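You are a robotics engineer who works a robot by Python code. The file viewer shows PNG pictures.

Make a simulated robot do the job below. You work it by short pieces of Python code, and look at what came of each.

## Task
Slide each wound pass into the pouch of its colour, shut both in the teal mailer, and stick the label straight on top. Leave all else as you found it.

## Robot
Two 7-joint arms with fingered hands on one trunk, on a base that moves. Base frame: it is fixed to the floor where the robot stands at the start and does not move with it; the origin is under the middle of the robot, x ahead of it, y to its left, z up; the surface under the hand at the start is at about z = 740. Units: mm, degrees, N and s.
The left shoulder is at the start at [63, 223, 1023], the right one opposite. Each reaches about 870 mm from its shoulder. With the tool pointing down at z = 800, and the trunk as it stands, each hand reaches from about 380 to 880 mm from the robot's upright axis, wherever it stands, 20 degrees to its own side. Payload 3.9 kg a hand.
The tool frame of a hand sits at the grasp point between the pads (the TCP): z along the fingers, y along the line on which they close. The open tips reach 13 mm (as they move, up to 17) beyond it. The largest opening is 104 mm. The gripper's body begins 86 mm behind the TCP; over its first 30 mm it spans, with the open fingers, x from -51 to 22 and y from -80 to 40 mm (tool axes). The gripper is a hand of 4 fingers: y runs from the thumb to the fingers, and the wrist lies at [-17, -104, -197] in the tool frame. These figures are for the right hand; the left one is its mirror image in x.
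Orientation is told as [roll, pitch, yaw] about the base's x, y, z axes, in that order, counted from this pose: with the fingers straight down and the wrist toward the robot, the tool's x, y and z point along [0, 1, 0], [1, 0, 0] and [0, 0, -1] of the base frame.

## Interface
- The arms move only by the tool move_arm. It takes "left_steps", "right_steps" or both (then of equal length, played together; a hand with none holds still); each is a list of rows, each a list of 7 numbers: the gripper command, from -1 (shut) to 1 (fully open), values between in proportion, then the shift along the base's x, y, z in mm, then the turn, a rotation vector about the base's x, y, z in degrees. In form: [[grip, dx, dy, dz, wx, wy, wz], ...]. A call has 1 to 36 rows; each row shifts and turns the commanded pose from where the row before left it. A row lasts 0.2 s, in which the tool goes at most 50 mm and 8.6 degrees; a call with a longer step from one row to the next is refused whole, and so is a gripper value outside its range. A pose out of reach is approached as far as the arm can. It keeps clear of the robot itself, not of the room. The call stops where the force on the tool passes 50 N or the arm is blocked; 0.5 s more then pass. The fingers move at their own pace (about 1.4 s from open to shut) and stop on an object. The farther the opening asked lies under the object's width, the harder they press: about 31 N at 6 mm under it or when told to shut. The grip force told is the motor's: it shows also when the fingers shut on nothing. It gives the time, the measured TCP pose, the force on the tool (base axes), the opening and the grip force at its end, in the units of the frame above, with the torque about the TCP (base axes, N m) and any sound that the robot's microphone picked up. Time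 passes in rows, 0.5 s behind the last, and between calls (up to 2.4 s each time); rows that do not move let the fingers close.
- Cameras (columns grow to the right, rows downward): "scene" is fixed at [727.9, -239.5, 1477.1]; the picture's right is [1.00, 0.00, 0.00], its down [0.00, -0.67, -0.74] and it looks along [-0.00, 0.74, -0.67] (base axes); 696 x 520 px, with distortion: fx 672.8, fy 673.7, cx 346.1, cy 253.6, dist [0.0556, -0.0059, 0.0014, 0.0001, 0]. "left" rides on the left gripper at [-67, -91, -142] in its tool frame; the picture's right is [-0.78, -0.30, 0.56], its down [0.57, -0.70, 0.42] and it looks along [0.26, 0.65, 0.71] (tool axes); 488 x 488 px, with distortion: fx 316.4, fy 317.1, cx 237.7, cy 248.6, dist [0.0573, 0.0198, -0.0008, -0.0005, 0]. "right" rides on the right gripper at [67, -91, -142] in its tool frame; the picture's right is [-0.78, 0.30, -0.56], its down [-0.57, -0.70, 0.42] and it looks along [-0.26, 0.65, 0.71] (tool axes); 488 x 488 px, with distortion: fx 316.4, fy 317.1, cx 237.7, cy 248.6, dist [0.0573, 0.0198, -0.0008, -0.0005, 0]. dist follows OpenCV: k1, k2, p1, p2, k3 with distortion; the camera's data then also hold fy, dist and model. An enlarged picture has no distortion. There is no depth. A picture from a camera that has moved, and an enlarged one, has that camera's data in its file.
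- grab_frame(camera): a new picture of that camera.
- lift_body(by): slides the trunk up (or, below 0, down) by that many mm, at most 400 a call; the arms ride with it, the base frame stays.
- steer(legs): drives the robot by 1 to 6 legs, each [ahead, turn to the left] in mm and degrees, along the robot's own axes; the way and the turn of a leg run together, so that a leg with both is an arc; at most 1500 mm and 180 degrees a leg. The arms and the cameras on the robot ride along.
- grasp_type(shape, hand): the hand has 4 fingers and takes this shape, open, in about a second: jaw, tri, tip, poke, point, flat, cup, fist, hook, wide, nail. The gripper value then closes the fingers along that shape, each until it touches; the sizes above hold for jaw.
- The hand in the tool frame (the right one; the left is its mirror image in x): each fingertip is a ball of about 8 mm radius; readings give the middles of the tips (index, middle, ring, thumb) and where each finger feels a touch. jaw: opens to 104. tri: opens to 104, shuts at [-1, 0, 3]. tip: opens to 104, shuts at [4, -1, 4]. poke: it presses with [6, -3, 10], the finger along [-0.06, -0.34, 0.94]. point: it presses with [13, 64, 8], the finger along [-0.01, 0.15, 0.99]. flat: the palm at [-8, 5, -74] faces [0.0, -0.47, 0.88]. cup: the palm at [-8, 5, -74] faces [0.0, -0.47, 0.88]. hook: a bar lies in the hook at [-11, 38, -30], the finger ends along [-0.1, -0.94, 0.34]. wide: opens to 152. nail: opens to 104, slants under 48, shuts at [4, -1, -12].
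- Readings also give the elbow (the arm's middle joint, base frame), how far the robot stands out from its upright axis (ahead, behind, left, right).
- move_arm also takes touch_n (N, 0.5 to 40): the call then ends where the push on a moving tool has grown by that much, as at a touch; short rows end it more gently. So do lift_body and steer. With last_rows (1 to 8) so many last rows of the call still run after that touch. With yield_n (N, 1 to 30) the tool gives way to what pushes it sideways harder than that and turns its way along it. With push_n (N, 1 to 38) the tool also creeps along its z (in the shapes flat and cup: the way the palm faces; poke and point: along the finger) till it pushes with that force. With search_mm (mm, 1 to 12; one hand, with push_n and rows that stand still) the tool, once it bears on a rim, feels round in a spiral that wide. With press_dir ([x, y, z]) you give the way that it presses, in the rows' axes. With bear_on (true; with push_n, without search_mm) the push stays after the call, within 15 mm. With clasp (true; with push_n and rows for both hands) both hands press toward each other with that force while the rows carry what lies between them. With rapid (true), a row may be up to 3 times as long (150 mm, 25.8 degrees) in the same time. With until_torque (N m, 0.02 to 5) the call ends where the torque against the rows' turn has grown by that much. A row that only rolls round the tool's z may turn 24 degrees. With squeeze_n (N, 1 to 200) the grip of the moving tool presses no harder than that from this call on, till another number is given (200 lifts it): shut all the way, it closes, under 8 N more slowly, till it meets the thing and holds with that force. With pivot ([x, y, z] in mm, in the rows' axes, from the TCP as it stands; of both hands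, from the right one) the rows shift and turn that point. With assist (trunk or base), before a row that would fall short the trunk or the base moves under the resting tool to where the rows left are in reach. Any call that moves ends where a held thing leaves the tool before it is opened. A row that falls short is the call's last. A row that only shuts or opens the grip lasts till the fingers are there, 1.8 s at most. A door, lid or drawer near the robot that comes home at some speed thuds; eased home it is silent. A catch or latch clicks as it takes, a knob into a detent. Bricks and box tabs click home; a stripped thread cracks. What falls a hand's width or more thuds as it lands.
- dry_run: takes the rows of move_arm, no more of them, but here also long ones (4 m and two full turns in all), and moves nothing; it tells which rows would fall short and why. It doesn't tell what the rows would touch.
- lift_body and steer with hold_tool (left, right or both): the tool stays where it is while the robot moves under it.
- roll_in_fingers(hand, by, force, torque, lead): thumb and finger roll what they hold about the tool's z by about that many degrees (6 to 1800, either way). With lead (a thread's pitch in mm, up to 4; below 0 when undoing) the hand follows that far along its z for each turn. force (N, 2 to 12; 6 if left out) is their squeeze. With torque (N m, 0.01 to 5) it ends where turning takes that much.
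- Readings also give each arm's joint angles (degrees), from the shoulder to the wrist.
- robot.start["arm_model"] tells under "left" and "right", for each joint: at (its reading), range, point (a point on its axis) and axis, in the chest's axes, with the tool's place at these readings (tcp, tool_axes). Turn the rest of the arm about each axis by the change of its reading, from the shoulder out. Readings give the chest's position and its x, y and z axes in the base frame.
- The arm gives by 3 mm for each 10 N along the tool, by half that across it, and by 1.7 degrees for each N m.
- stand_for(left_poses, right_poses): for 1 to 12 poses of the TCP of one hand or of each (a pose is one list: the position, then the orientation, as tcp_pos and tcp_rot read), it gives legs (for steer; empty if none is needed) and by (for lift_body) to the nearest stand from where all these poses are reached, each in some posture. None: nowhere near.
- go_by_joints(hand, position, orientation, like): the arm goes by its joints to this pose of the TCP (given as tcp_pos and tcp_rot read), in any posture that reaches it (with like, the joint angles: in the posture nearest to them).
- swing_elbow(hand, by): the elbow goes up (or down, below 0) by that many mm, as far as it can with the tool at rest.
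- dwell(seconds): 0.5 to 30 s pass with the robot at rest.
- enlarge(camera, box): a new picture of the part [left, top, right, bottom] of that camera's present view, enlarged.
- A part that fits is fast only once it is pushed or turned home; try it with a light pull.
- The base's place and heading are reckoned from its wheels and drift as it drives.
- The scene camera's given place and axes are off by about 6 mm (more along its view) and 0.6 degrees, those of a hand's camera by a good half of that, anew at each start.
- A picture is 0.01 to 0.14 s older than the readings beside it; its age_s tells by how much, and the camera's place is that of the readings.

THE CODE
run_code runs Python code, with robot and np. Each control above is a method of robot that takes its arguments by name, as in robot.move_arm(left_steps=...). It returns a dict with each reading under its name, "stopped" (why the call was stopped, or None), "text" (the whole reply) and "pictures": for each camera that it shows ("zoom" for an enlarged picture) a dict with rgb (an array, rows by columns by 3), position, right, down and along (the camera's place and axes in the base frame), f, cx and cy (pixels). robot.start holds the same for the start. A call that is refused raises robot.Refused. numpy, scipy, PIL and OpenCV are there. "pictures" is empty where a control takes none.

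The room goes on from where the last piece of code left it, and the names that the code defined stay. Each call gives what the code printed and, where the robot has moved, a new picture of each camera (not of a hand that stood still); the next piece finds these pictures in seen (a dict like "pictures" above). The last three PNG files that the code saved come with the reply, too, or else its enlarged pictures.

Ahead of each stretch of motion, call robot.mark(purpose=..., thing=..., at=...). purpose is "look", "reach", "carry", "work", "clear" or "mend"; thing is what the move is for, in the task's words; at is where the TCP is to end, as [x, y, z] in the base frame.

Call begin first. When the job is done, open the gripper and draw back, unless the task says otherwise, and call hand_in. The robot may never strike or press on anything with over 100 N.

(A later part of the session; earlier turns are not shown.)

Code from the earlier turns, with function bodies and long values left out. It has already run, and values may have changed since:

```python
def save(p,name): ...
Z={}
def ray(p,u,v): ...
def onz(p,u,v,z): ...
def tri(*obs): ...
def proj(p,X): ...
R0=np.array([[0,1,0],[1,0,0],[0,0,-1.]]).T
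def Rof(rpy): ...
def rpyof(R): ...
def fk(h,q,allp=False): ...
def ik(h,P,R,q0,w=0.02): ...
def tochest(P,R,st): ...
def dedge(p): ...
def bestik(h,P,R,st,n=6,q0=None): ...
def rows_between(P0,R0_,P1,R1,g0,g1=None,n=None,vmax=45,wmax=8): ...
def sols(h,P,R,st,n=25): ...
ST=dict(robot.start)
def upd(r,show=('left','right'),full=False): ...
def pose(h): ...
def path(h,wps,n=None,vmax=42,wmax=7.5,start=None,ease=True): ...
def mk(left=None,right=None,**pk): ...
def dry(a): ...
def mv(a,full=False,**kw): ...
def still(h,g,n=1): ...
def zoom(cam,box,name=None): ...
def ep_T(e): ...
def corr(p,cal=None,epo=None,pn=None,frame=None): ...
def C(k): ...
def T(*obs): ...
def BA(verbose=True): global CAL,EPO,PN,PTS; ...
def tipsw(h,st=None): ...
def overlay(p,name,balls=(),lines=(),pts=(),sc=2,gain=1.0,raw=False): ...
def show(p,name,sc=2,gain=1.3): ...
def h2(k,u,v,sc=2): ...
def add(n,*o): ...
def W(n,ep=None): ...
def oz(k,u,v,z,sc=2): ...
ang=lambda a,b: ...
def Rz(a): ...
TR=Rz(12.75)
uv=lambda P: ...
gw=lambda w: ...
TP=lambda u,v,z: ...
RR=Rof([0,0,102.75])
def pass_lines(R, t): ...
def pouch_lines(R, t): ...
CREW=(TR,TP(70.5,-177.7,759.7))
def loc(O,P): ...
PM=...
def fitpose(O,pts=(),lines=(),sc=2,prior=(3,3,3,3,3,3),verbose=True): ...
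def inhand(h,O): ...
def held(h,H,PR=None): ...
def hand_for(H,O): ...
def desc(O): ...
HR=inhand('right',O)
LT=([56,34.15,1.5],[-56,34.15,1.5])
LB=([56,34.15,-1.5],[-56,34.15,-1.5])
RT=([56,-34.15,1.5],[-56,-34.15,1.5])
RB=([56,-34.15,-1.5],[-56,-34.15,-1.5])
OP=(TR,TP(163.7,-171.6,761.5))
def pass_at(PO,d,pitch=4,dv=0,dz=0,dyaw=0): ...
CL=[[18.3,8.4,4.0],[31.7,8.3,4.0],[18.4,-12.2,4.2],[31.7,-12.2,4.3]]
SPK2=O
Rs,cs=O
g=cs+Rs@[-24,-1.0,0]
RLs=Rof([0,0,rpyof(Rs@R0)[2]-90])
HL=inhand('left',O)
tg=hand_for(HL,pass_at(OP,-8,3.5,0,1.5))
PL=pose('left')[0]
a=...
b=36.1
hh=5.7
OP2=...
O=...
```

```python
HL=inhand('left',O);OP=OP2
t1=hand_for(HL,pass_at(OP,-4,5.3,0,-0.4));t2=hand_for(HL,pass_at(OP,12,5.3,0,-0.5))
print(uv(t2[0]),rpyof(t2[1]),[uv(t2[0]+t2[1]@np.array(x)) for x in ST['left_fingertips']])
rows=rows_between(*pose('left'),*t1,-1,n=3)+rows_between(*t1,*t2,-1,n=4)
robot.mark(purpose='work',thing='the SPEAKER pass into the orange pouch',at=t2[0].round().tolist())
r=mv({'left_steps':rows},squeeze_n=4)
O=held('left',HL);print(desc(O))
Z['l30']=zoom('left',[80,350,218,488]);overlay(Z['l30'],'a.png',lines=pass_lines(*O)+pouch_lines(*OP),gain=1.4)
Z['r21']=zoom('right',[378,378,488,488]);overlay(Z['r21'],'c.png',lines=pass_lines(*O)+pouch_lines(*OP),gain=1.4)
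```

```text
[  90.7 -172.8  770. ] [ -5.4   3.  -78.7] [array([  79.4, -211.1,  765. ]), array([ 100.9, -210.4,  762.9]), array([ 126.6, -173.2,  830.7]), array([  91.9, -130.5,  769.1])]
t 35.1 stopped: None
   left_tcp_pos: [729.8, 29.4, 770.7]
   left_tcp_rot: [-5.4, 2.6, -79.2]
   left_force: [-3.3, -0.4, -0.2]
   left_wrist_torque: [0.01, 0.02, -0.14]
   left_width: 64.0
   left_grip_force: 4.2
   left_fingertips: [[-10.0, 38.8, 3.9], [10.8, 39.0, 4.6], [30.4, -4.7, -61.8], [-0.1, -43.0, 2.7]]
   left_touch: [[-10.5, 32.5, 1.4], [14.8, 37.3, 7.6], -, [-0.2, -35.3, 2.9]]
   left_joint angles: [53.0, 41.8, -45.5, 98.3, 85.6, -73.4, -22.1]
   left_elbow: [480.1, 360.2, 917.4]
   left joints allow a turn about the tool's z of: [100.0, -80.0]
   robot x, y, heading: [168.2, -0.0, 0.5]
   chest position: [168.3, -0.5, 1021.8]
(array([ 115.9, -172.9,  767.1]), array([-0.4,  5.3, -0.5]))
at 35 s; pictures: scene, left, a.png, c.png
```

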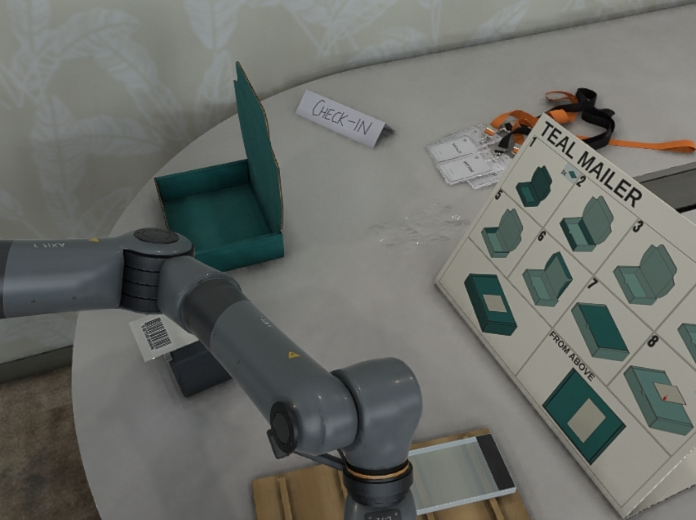

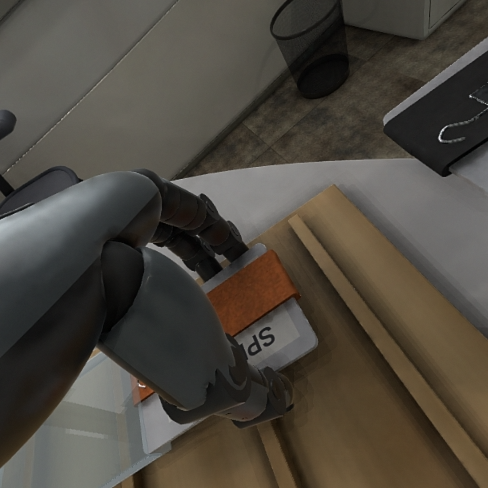

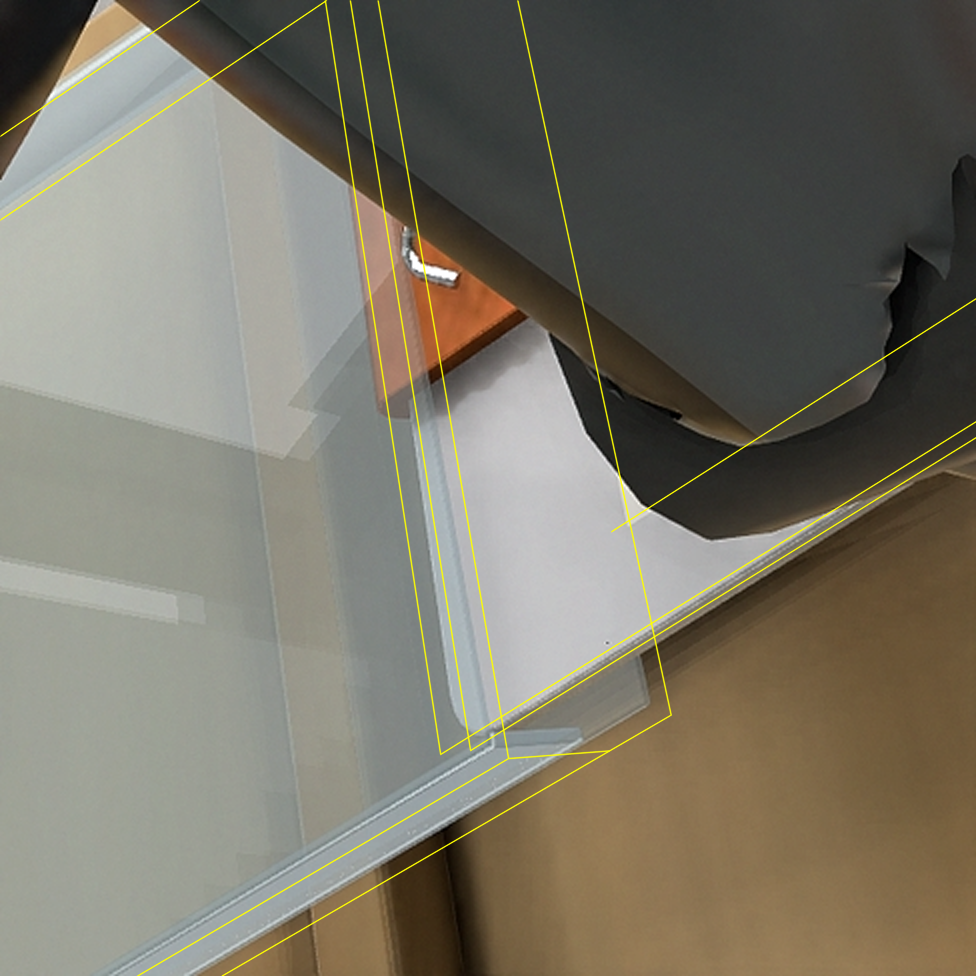

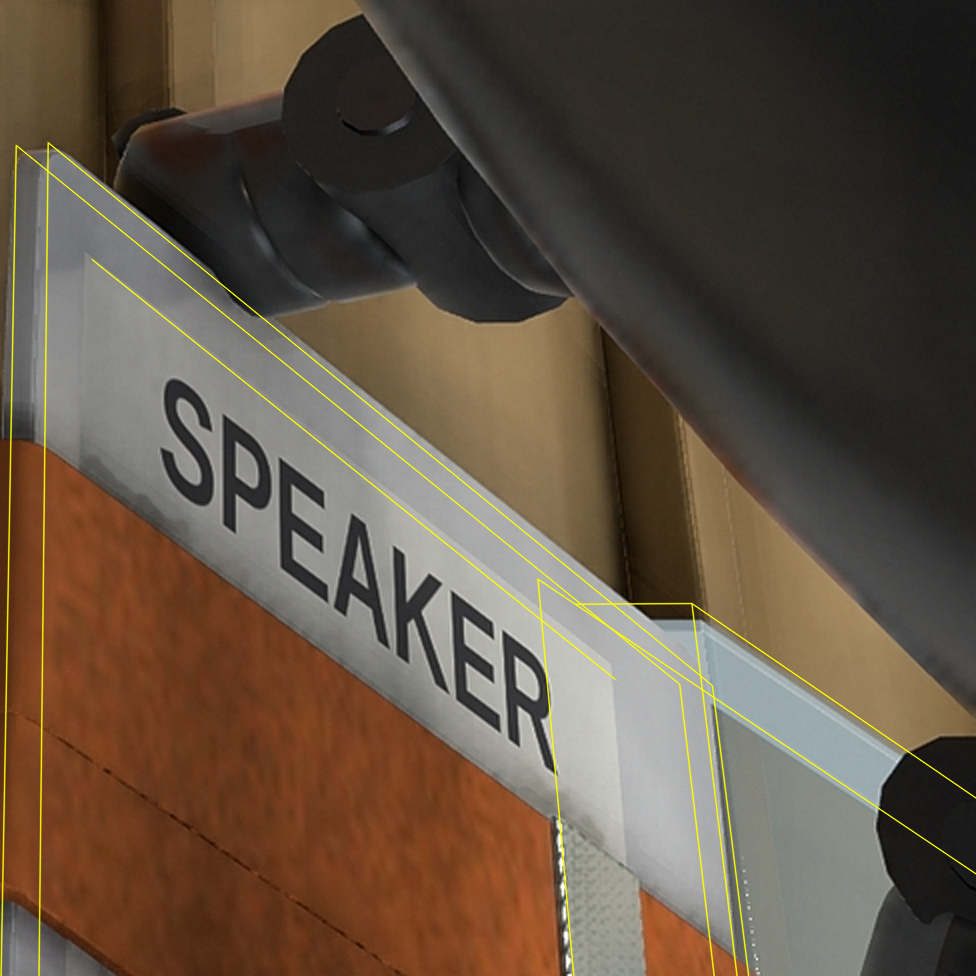

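```python
BP=(TR,TP(164.2,-56.4,761.5))
HR=(HR[0],np.array([-13.6,-1.0,3.8]))
tg=hand_for(HR,pass_at(BP,-10,5,0,2.5))
PL=pose('left')[0];PR=pose('right')[0]
RB_=Rof([0,0,-66.2]);back=TP(310,-56.4,766.5)
robot.mark(purpose='clear',thing='the SPEAKER pass',at=(PL+[0,0,28]).round().tolist())
r=mv({'left_steps':[[gw(82),0,0,0,0,0,0],[gw(82),*(TR@[-1.5,0,3]),0,0,0]]})
PL=pose('left')[0]
a=mk(left=[(PL+[0,0,26],None,None),(TP(200,-115,806),None,gw(55)),(back+[0,0,26],RB_,gw(30)),(back,RB_,gw(30))],
     right=[(TP(-5,-105,802),None,None),(tg[0]+TR@[-6,0,16],tg[1],None),(tg[0],tg[1],None)],vmax=26)
if dry(a):
    robot.mark(purpose='carry',thing='the CREW pass to the black pouch',at=tg[0].round().tolist())
    r=mv(a)
    print([uv(x) for x in tipsw('left')],[uv(x) for x in tipsw('right')])
```

```text
t 36.8 stopped: None
   left_tcp_pos: [728.8, 29.8, 772.4]
   left_tcp_rot: [-5.4, 2.7, -79.0]
   left_force: [-0.8, 0.6, -0.1]
   left_wrist_torque: [0.01, 0.0, -0.01]
   left_width: 81.1
   left_grip_force: 0.0
   left_fingertips: [[-10.4, 49.1, 4.2], [11.1, 48.9, 3.6], [29.7, -6.3, -54.9], [-0.3, -49.9, 3.4]]
   left_joint angles: [53.1, 42.0, -45.3, 98.8, 85.4, -73.5, -21.4]
   left_elbow: [486.2, 361.5, 921.6]
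   left joints allow a turn about the tool's z of: [100.0, -80.0]
   robot x, y, heading: [168.3, -0.0, 0.5]
   chest position: [168.7, -0.3, 1021.8]
DRY [15, 15] every row is in reach
left fingertips at the last pose, as now bent (base frame): [[927.0, 143.0, 763.0], [948.0, 152.0, 763.0], [942.0, 211.0, 821.0], [897.0, 238.0, 764.0]]
right fingertips at the last pose, as now bent (base frame): [[679.0, 179.0, 771.0], [699.0, 184.0, 769.0], [733.0, 148.0, 835.0], [706.0, 103.0, 771.0]]
t 40.4 stopped: None
   left_tcp_pos: [917.2, 193.9, 766.1]
   left_tcp_rot: [-0.2, 0.3, -65.8]
   left_force: [0.7, 0.5, 0.2]
   left_wrist_torque: [0.03, -0.01, 0.0]
   left_width: 29.9
   left_grip_force: 0.0
   left_fingertips: [[-8.8, 22.7, 3.7], [11.7, 22.9, 4.2], [29.6, -7.0, -53.0], [0.1, -23.9, 2.9]]
   left_joint angles: [72.7, 28.9, -38.8, 31.1, 88.8, -73.9, -59.5]
   left_elbow: [537.4, 276.0, 989.7]
   right_tcp_pos: [697.6, 143.6, 774.2]
   right_tcp_rot: [5.1, 0.1, 102.6]
   right_force: [-0.1, -0.1, -1.1]
   right_wrist_torque: [-0.03, 0.01, -0.01]
   right_width: 62.7
   right_grip_force: 11.8
   right_fingertips: [[9.5, 39.8, 4.0], [-11.0, 39.4, 3.9], [-30.2, -4.5, -64.1], [2.1, -42.7, 2.3]]
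   right_touch: [[9.9, 32.8, 4.0], [-11.0, 33.0, 4.3], -, [-0.1, -35.6, 2.9]]
   right_joint angles: [65.2, 15.0, -49.6, 77.2, 86.9, -78.1, -37.2]
   right_elbow: [526.8, -216.4, 922.6]
   left joints allow a turn about the tool's z of: [0.0, -70.0]
   right joints allow a turn about the tool's z of: [120.0, -40.0]
   robot x, y, heading: [168.2, -0.0, 0.5]
   chest position: [168.7, -0.3, 1021.8]
[array([305.1, -78.8, 762.3]), array([325.2, -74.9, 761.7]), array([337.1, -42.3, 819. ]), array([304.6, -31.4, 763.3])] [array([ 74.2, -15.6, 771. ]), array([ 94.7, -16.1, 769.3]), array([119.7, -59.9, 835.4]), array([ 81.5, -98.1, 772.2])]
at 40 s; pictures: scene, right, left
```

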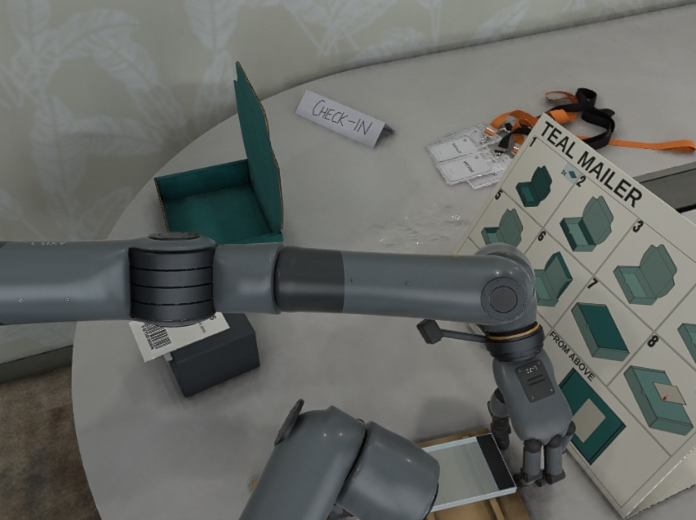

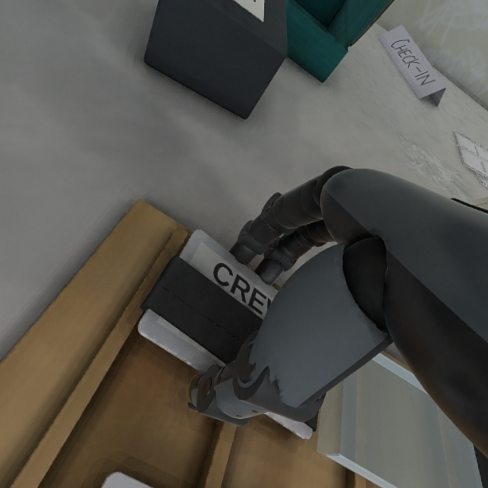

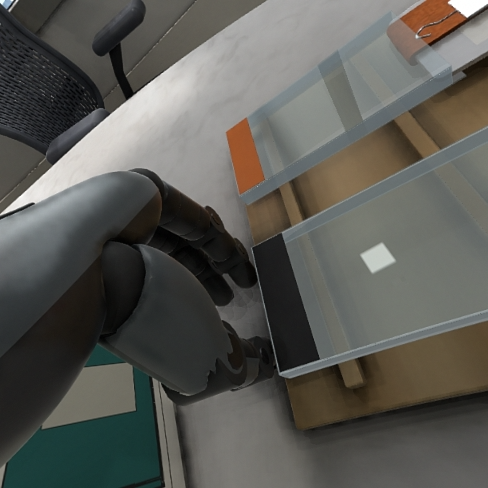

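```python
O=held('right',HR);print(desc(O))
Z['r22']=zoom('right',[270,368,390,488]);overlay(Z['r22'],'a.png',lines=pass_lines(*O)+pouch_lines(*BP),gain=1.4)
Z['r23']=zoom('right',[125,220,345,440]);overlay(Z['r23'],'b.png',lines=pass_lines(*O),gain=1.4)
Z['l31']=zoom('left',[220,0,488,400]);overlay(Z['l31'],'c.png',lines=pouch_lines(*OP)+pouch_lines(*BP),gain=1.2)
```

```text
(array([ 97.1, -56.5, 769.2]), array([-0.1,  4.9,  0.3]))
at 40 s; pictures: a.png, b.png, c.png
```

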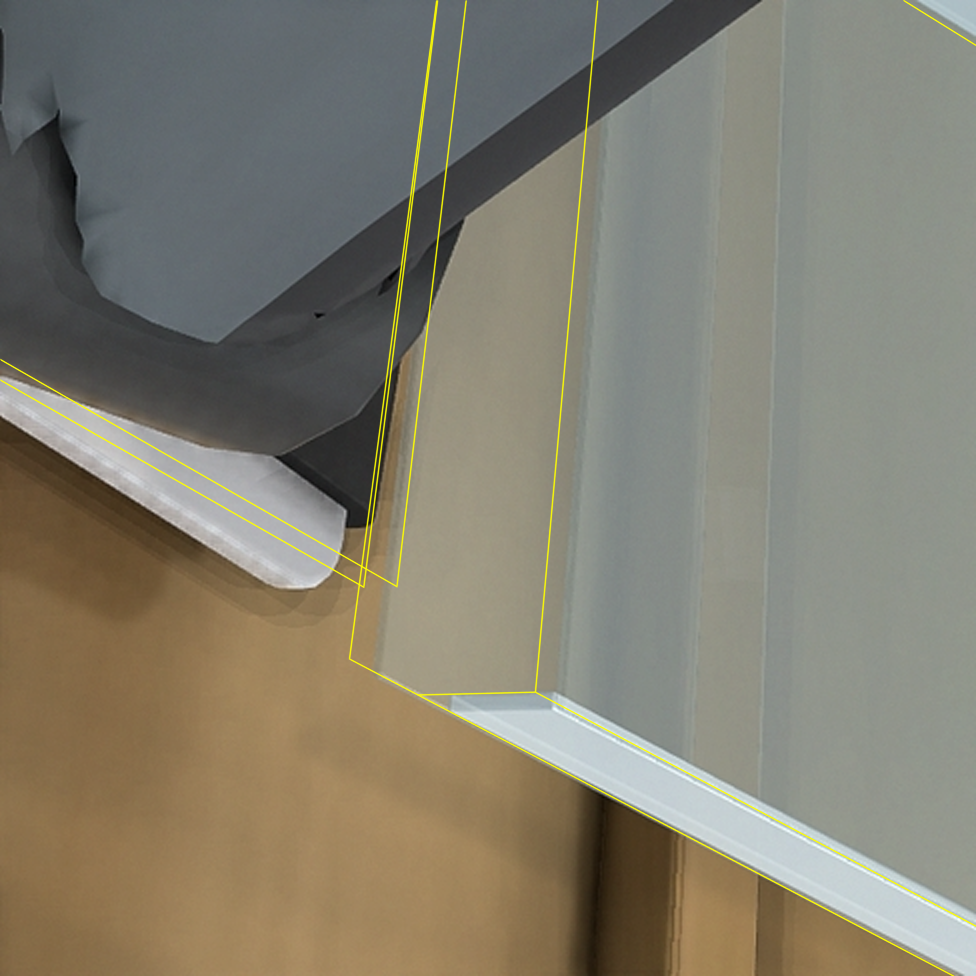

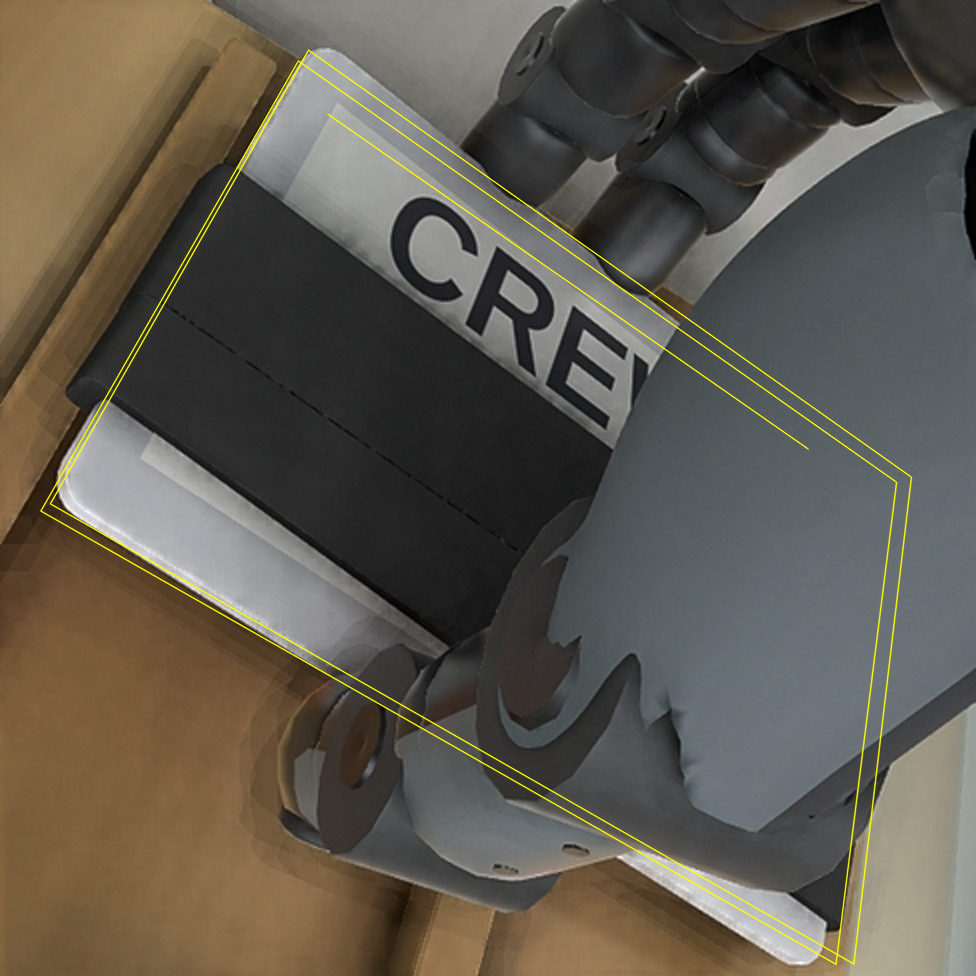

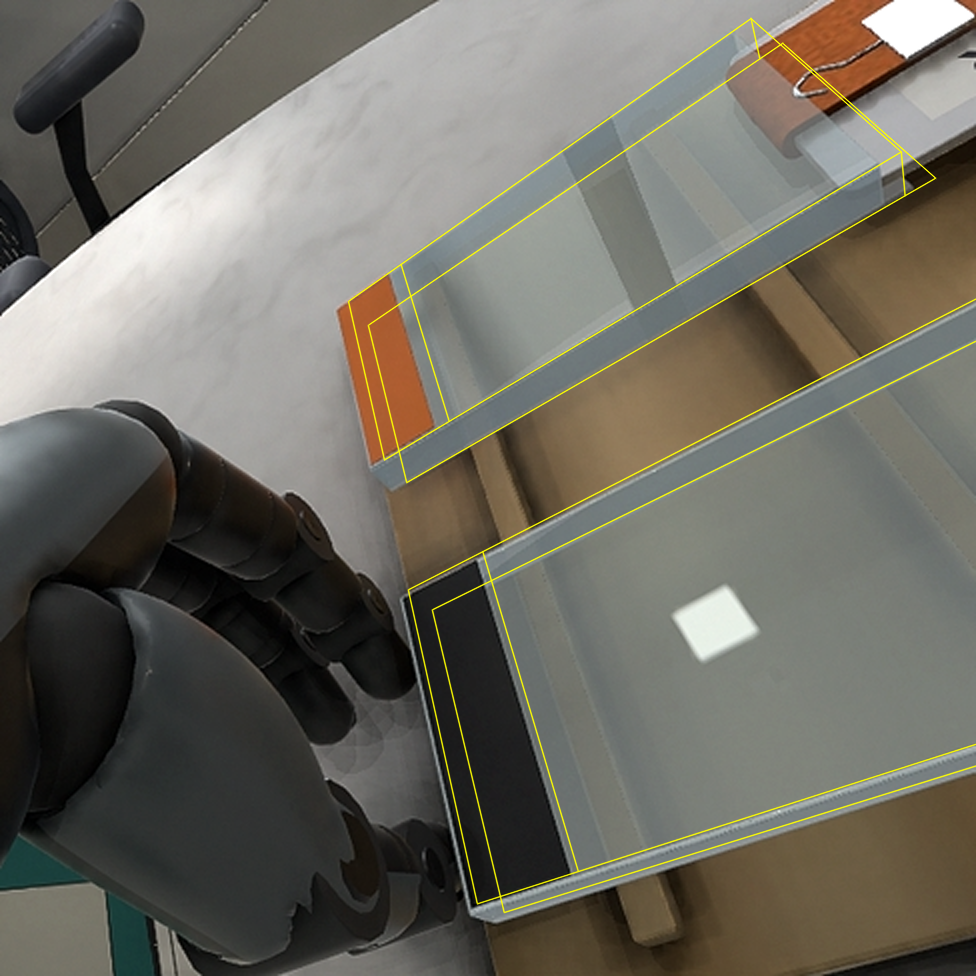

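```python
BP2=fitpose(BP,pts=[('r22',553,706,[0,-b,hh]),('r22',378,672,[-6,-b,-hh]),('r22',452,711,[0,-b,-hh])],lines=[('r22',950,975,[0,-b,-hh],[127,-b,-hh]),('r22',605,130,[0,-b,hh],[0,b,hh]),('r22',916,0,[0,b,-hh],[127,b,-hh])],prior=(3,3,.05,.05,.05,1))
print(desc(BP2))
FE=([56,34,1.5],[56,-34,1.5])
def fitcrew(k,RL,RR,lines,O0): return fitpose(O0,pts=[(k,*RL,PM['RL']),(k,*RR,PM['RR'])],lines=lines,prior=(3,3,1,3,5,3))
# reference: the picture just after the grip, when the pass still lay flat
O1=fitcrew('r14',(328,112),(134,467),[('r14',345,66,*LT),('r14',686,318,*LT),('r14',90,543,*RB),('r14',318,673,*RB),('r14',800,953,*RB),('r14',853,925,*FE)],CREW);print(desc(O1))
O=fitcrew('r23',(335,104),(141,461),[('r23',350,59,*LT),('r23',679,323,*LT),('r23',95,533,*RB),('r23',315,667,*RB),('r22',262,577,*RB),('r22',2,415,*RB),('r22',346,520,*FE)],held('right',HR));print(desc(O))
for X in ([58.7,8,0],[58.7,-25,0],[56,34.15,0],[56,-34.15,0]): print(X,loc(BP2,O[0]@X+O[1]))
overlay(Z['r22'],'a.png',lines=pass_lines(*O)+pouch_lines(*BP2),gain=1.4);overlay(Z['r23'],'b.png',lines=pass_lines(*O),gain=1.4)
```

```text
fit [ 2.1 -0.1  0.   0.  -0.   0.3] res [ 4.3  0.4 -1.6  0.8 -4.4 -1.1  1.9 -1.3 -2.5]
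(array([166.3, -56.5, 761.5]), array([ 0. , -0. ,  0.3]))
fit [ 0.6  0.7  1.4  0.6 -0.  -0. ] res [ 0.5 -1.  -0.5  1.8  1.9 -0.2 -1.6 -0.3  0.2 -0.2]
(array([  71.1, -177. ,  761.1]), array([ 0.6, -0. , -0. ]))
fit [-0.9 -0.7 -0.2  0.1  3.8 -0.7] res [ 0.6 -1.  -0.4  0.6  0.8  0.1 -0.9  0.4 -0.  -0.1  0. ]
(array([ 96.2, -57.2, 769. ]), array([-0.1,  8.8, -0.4]))
[58.7, 8, 0] [-11.9   6.9  -1.4]
[58.7, -25, 0] [-12.3 -26.1  -1.4]
[56, 34.15, 0] [-14.3  33.1  -1.1]
[56, -34.15, 0] [-15.1 -35.2  -0.9]
at 40 s; pictures: a.png, b.png
```

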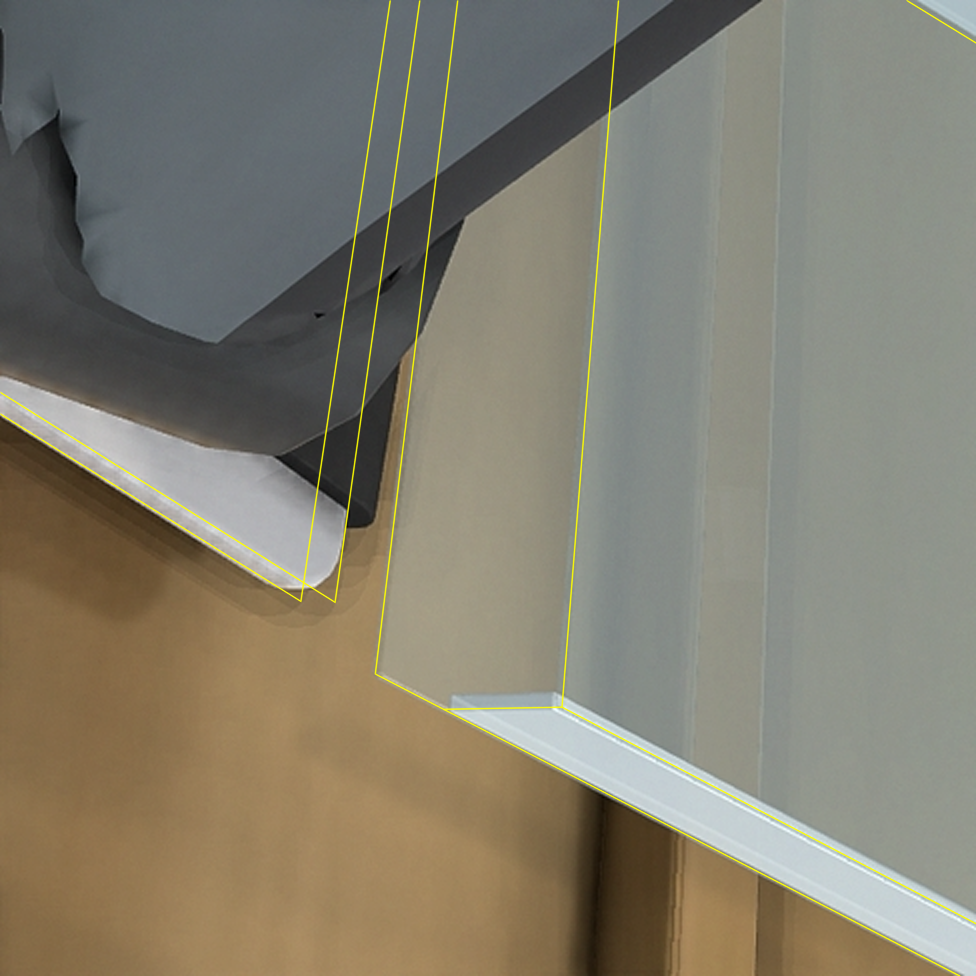

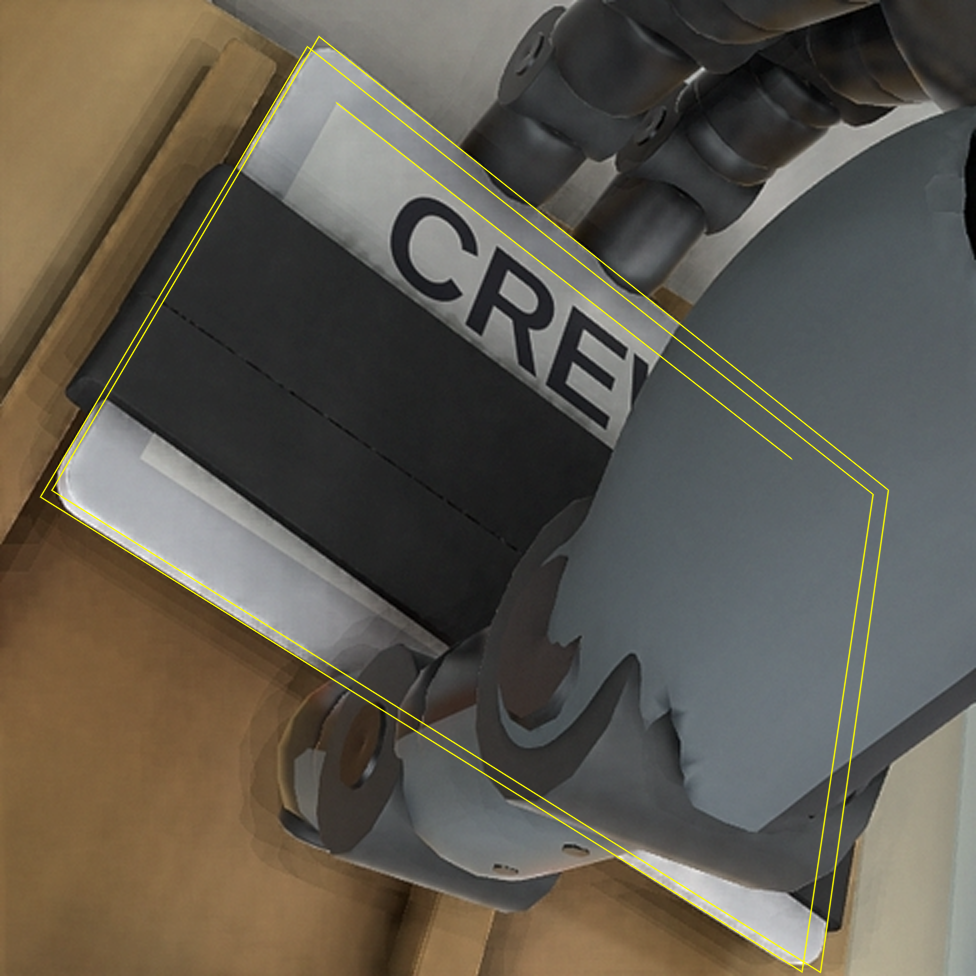

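```python
BP=BP2;HR=inhand('right',O)
ts=[hand_for(HR,pass_at(BP,d,p,0.2,dz)) for d,p,dz in[(-7,5.5,1.6),(-2.5,5.5,1.2),(1,5.3,-0.3),(18,4.8,-0.3)]]
rows=[];c=pose('right')
for t_,n in zip(ts,(2,1,1,4)): rows+=rows_between(*c,*t_,-1,n=n);c=t_
print(uv(c[0]),rpyof(c[1]),[uv(c[0]+c[1]@np.array(x)) for x in ST['right_fingertips']])
robot.mark(purpose='work',thing='the CREW pass into the black pouch',at=c[0].round().tolist())
r=mv({'right_steps':rows},touch_n=4)
O=held('right',HR);print(desc(O))
Z['r24']=zoom('right',[270,368,390,488]);overlay(Z['r24'],'a.png',lines=pass_lines(*O)+pouch_lines(*BP),gain=1.4)
Z['l32']=zoom('left',[220,0,488,400]);overlay(Z['l32'],'c.png',lines=pouch_lines(*OP)+pouch_lines(*BP),gain=1.2)
```

```text
[113.1 -54.8 770.4] [  1.1  -0.  103.2] [array([103.2, -15.1, 766.6]), array([123.7, -15.3, 766.3]), array([144.6, -59.1, 833.9]), array([111.4, -97.5, 768.2])]
t 42.4 stopped: None
   right_tcp_pos: [724.0, 151.1, 769.4]
   right_tcp_rot: [1.4, 0.0, 103.1]
   right_force: [-0.1, 0.2, -0.4]
   right_wrist_torque: [-0.01, 0.0, 0.02]
   right_width: 62.9
   right_grip_force: 11.6
   right_fingertips: [[9.5, 39.8, 4.0], [-11.0, 39.4, 3.9], [-30.2, -4.5, -64.1], [0.3, -42.1, 2.5]]
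   right_touch: [[9.4, 32.3, 4.0], [-10.9, 32.9, 3.9], -, [-0.5, -35.7, 3.2]]
   right_joint angles: [67.4, 12.5, -49.5, 70.6, 85.6, -76.1, -42.7]
   right_elbow: [527.7, -202.8, 933.1]
   right joints allow a turn about the tool's z of: [130.0, -30.0]
   robot x, y, heading: [168.2, -0.0, 0.5]
   chest position: [168.7, -0.2, 1021.8]
(array([124. , -55.6, 765. ]), array([-0. ,  5.1,  0.2]))
at 42 s; pictures: scene, right, a.png, c.png
```

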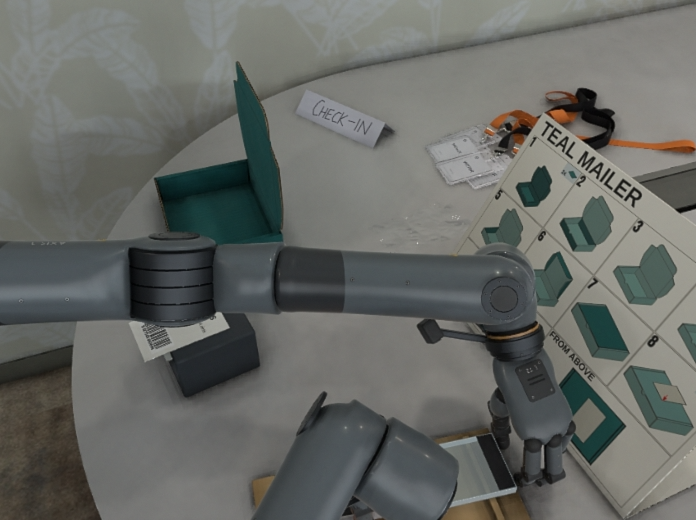

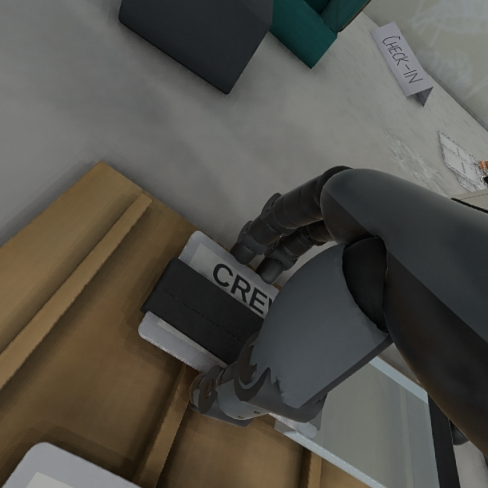

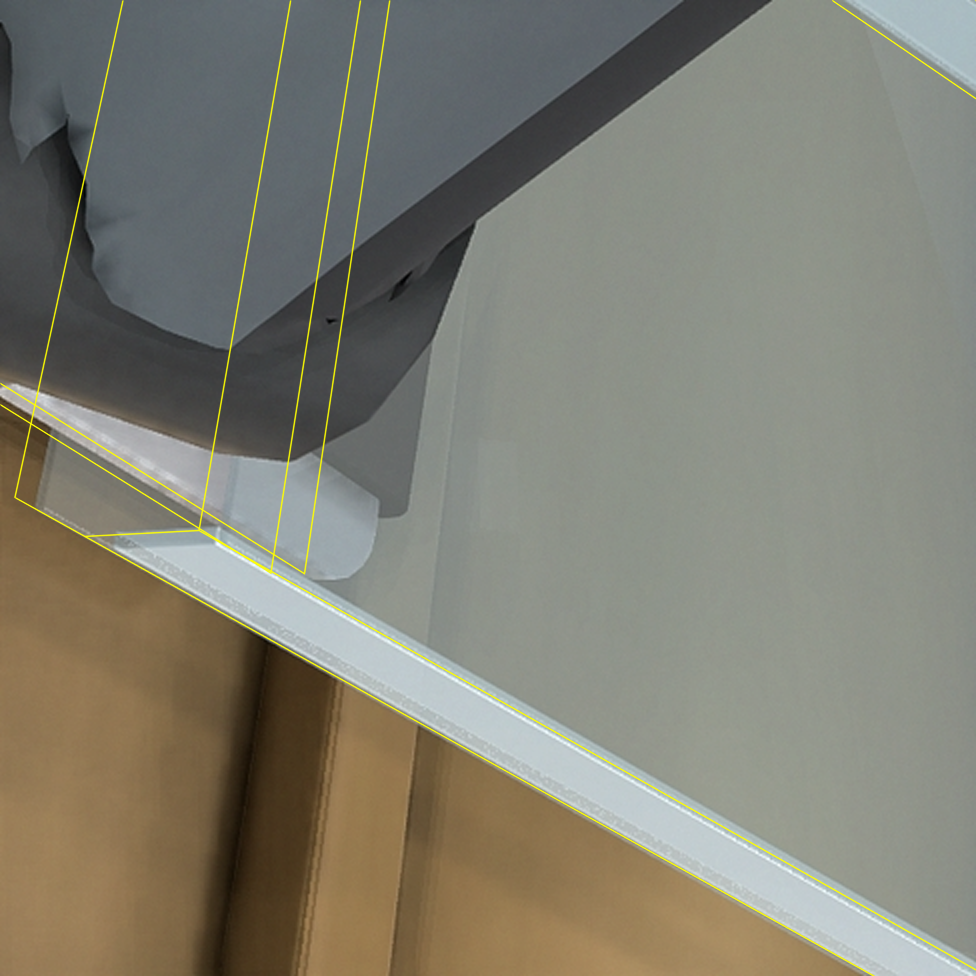

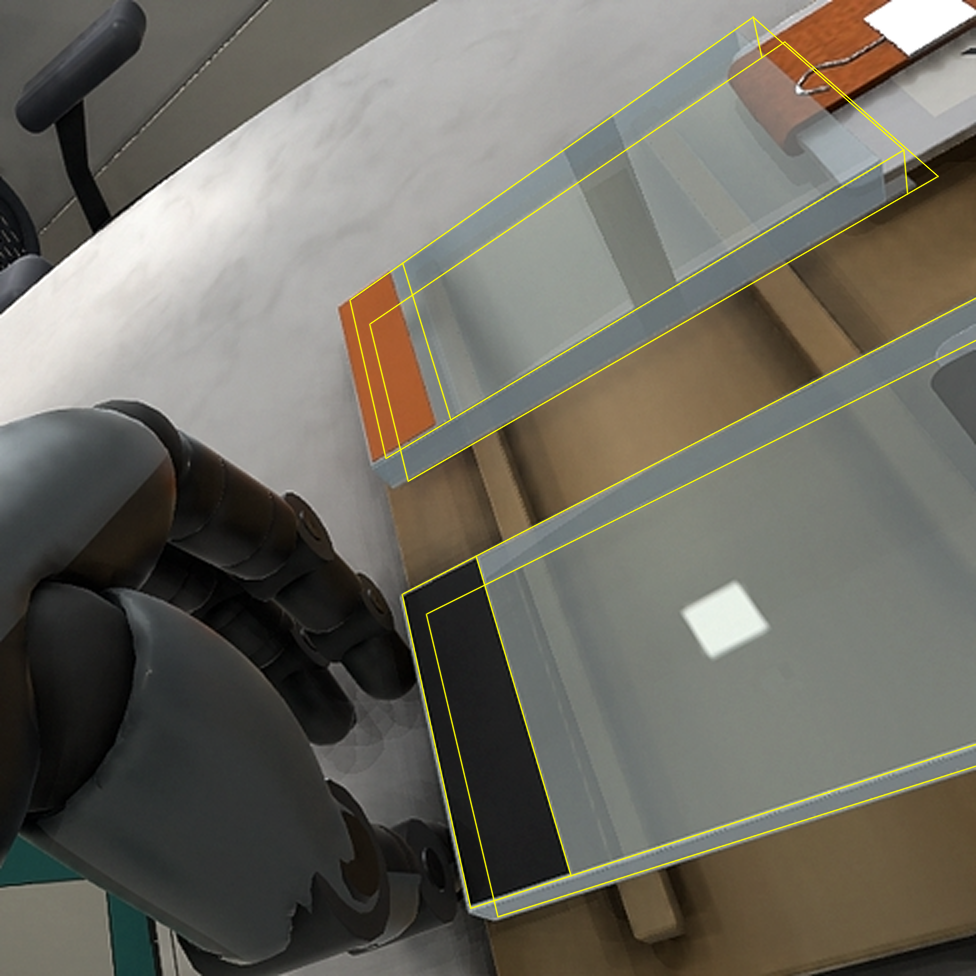

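```python
robot.mark(purpose='reach',thing='the rear end of the CREW pass',at=TP(40,-77.5,769).round().tolist())
a=mk(right=[(TP(108,-56,783),RR,gw(80)),(TP(52,-77,783),None,gw(20)),(TP(40,-77.5,769.2),None,gw(20))],vmax=18)
a['right_steps']=[[gw(80),0,0,0,0,0,0]]+a['right_steps']
a['right_steps'][1][0]=gw(80)
r=mv(a)
print([uv(x) for x in tipsw('right')])
Z['r25']=zoom('right',[150,200,438,488]);overlay(Z['r25'],'a.png',lines=pass_lines(TR,TP(124,-56.5,760))+pouch_lines(*BP),balls=tipsw('right'),gain=1.4)
```

```text
t 45.3 stopped: None
   right_tcp_pos: [661.0, 112.9, 770.5]
   right_tcp_rot: [0.0, -0.3, 102.6]
   right_force: [-0.3, 0.2, 0.0]
   right_wrist_torque: [0.0, 0.0, -0.03]
   right_width: 22.3
   right_grip_force: 2.9
   right_fingertips: [[8.8, 18.0, 4.7], [-10.9, 18.6, 3.4], [-29.4, -6.9, -54.1], [-0.5, -19.8, 2.9]]
   right_joint angles: [57.2, 24.7, -50.7, 97.5, 81.8, -74.9, -31.5]
   right_elbow: [508.6, -276.4, 899.8]
   right joints allow a turn about the tool's z of: [120.0, -100.0]
   robot x, y, heading: [168.2, -0.0, 0.5]
   chest position: [169.0, 0.7, 1022.1]
[array([ 32.7, -59.2, 765.9]), array([ 52.4, -58.7, 767.2]), array([ 70.9, -84.6, 824.6]), array([ 41.9, -97.1, 767.5])]
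at 45 s; pictures: scene, right, a.png
```

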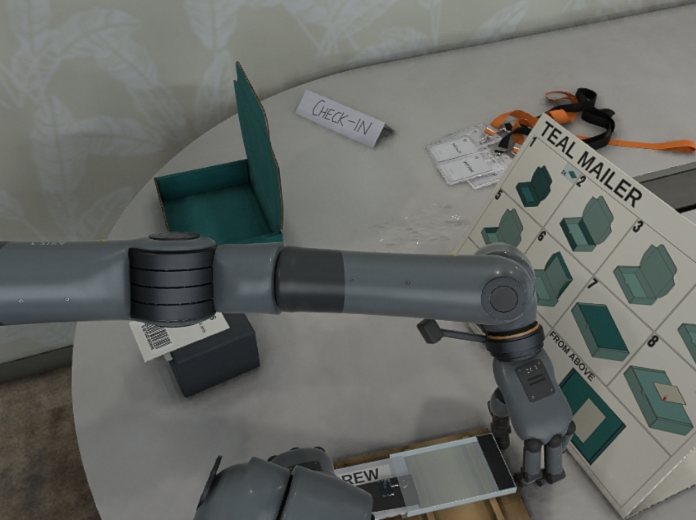

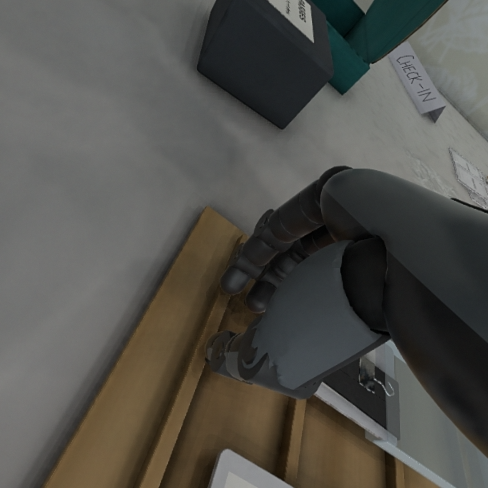

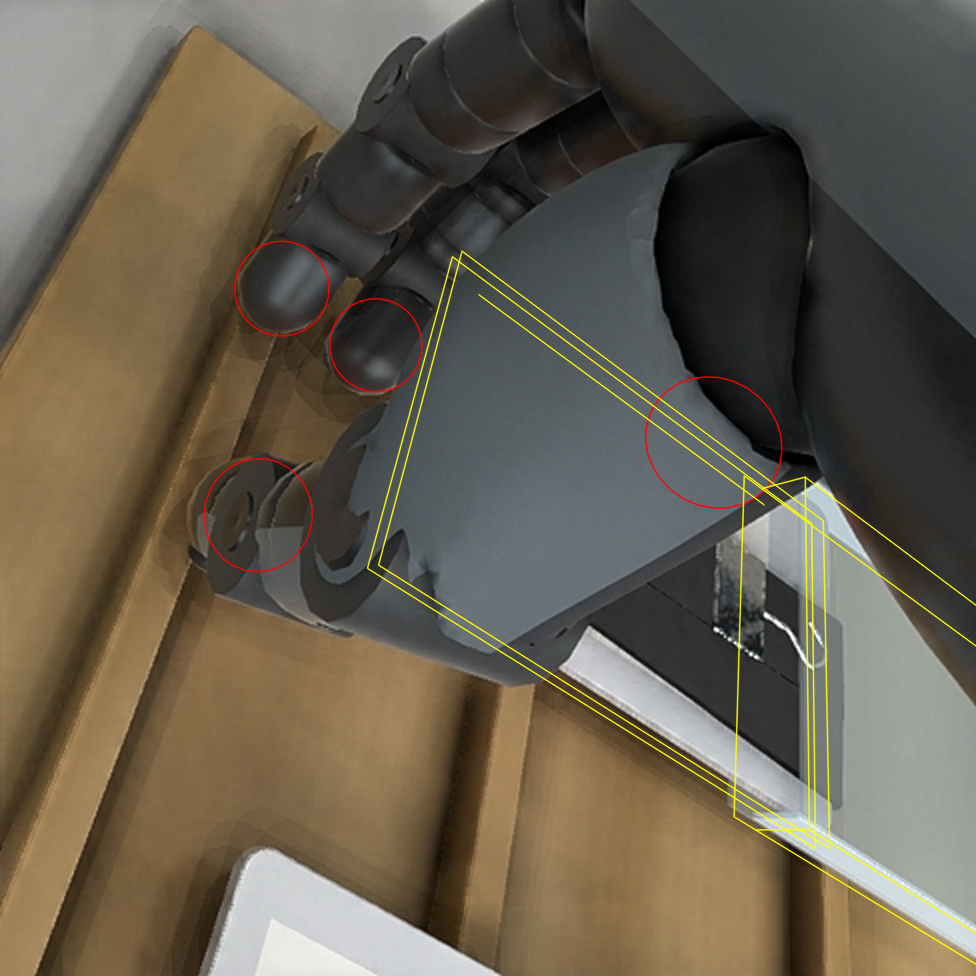

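```python
robot.mark(purpose='work',thing='the CREW pass into the black pouch',at=TP(151,-77.5,769).round().tolist())
c=pose('right');t1=(TP(52,-77.5,768.8),RR);t2=(TP(151,-77.5,768.9),RR)
rows=rows_between(*c,*t1,gw(20),n=2)+rows_between(*t1,*t2,gw(20),n=16)
r=mv({'right_steps':rows},touch_n=6)
print([uv(x) for x in tipsw('right')],ST['left_force'],ST.get('left_touch'))
Z['r26']=zoom('right',[150,200,438,488]);overlay(Z['r26'],'a.png',lines=pouch_lines(*BP),balls=tipsw('right'),gain=1.4)
Z['l33']=zoom('left',[220,120,488,400]);overlay(Z['l33'],'c.png',lines=pouch_lines(*BP),gain=1.2)
```

```text
t 50.2 stopped: None
   right_tcp_pos: [767.7, 137.7, 768.2]
   right_tcp_rot: [-0.1, 0.0, 102.7]
   right_force: [-2.8, 0.0, -0.5]
   right_wrist_torque: [-0.04, 0.01, 0.03]
   right_width: 19.0
   right_grip_force: 0.1
   right_fingertips: [[8.8, 18.0, 4.7], [-10.9, 18.6, 3.4], [-29.4, -6.9, -54.1], [-0.6, -19.4, 4.0]]
   right_touch: [-, [-15.5, 19.3, 10.8], -, -]
   right_joint angles: [71.3, 10.1, -48.0, 58.6, 87.3, -76.3, -51.1]
   right_elbow: [534.8, -184.5, 951.0]
   right joints allow a turn about the tool's z of: [140.0, -10.0]
   robot x, y, heading: [168.2, -0.0, 0.5]
   chest position: [169.1, 0.8, 1022.0]
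[array([142.2, -58.6, 763.5]), array([161.9, -58.1, 764.8]), array([180.3, -83.6, 822.4]), array([151.6, -96.1, 764.2])] [2.9, 0.4, 0.1] [[-15.9, 22.9, 1.8], None, None, [-6.2, -27.3, -1.8]]
at 50 s; pictures: scene, right, a.png, c.png
```

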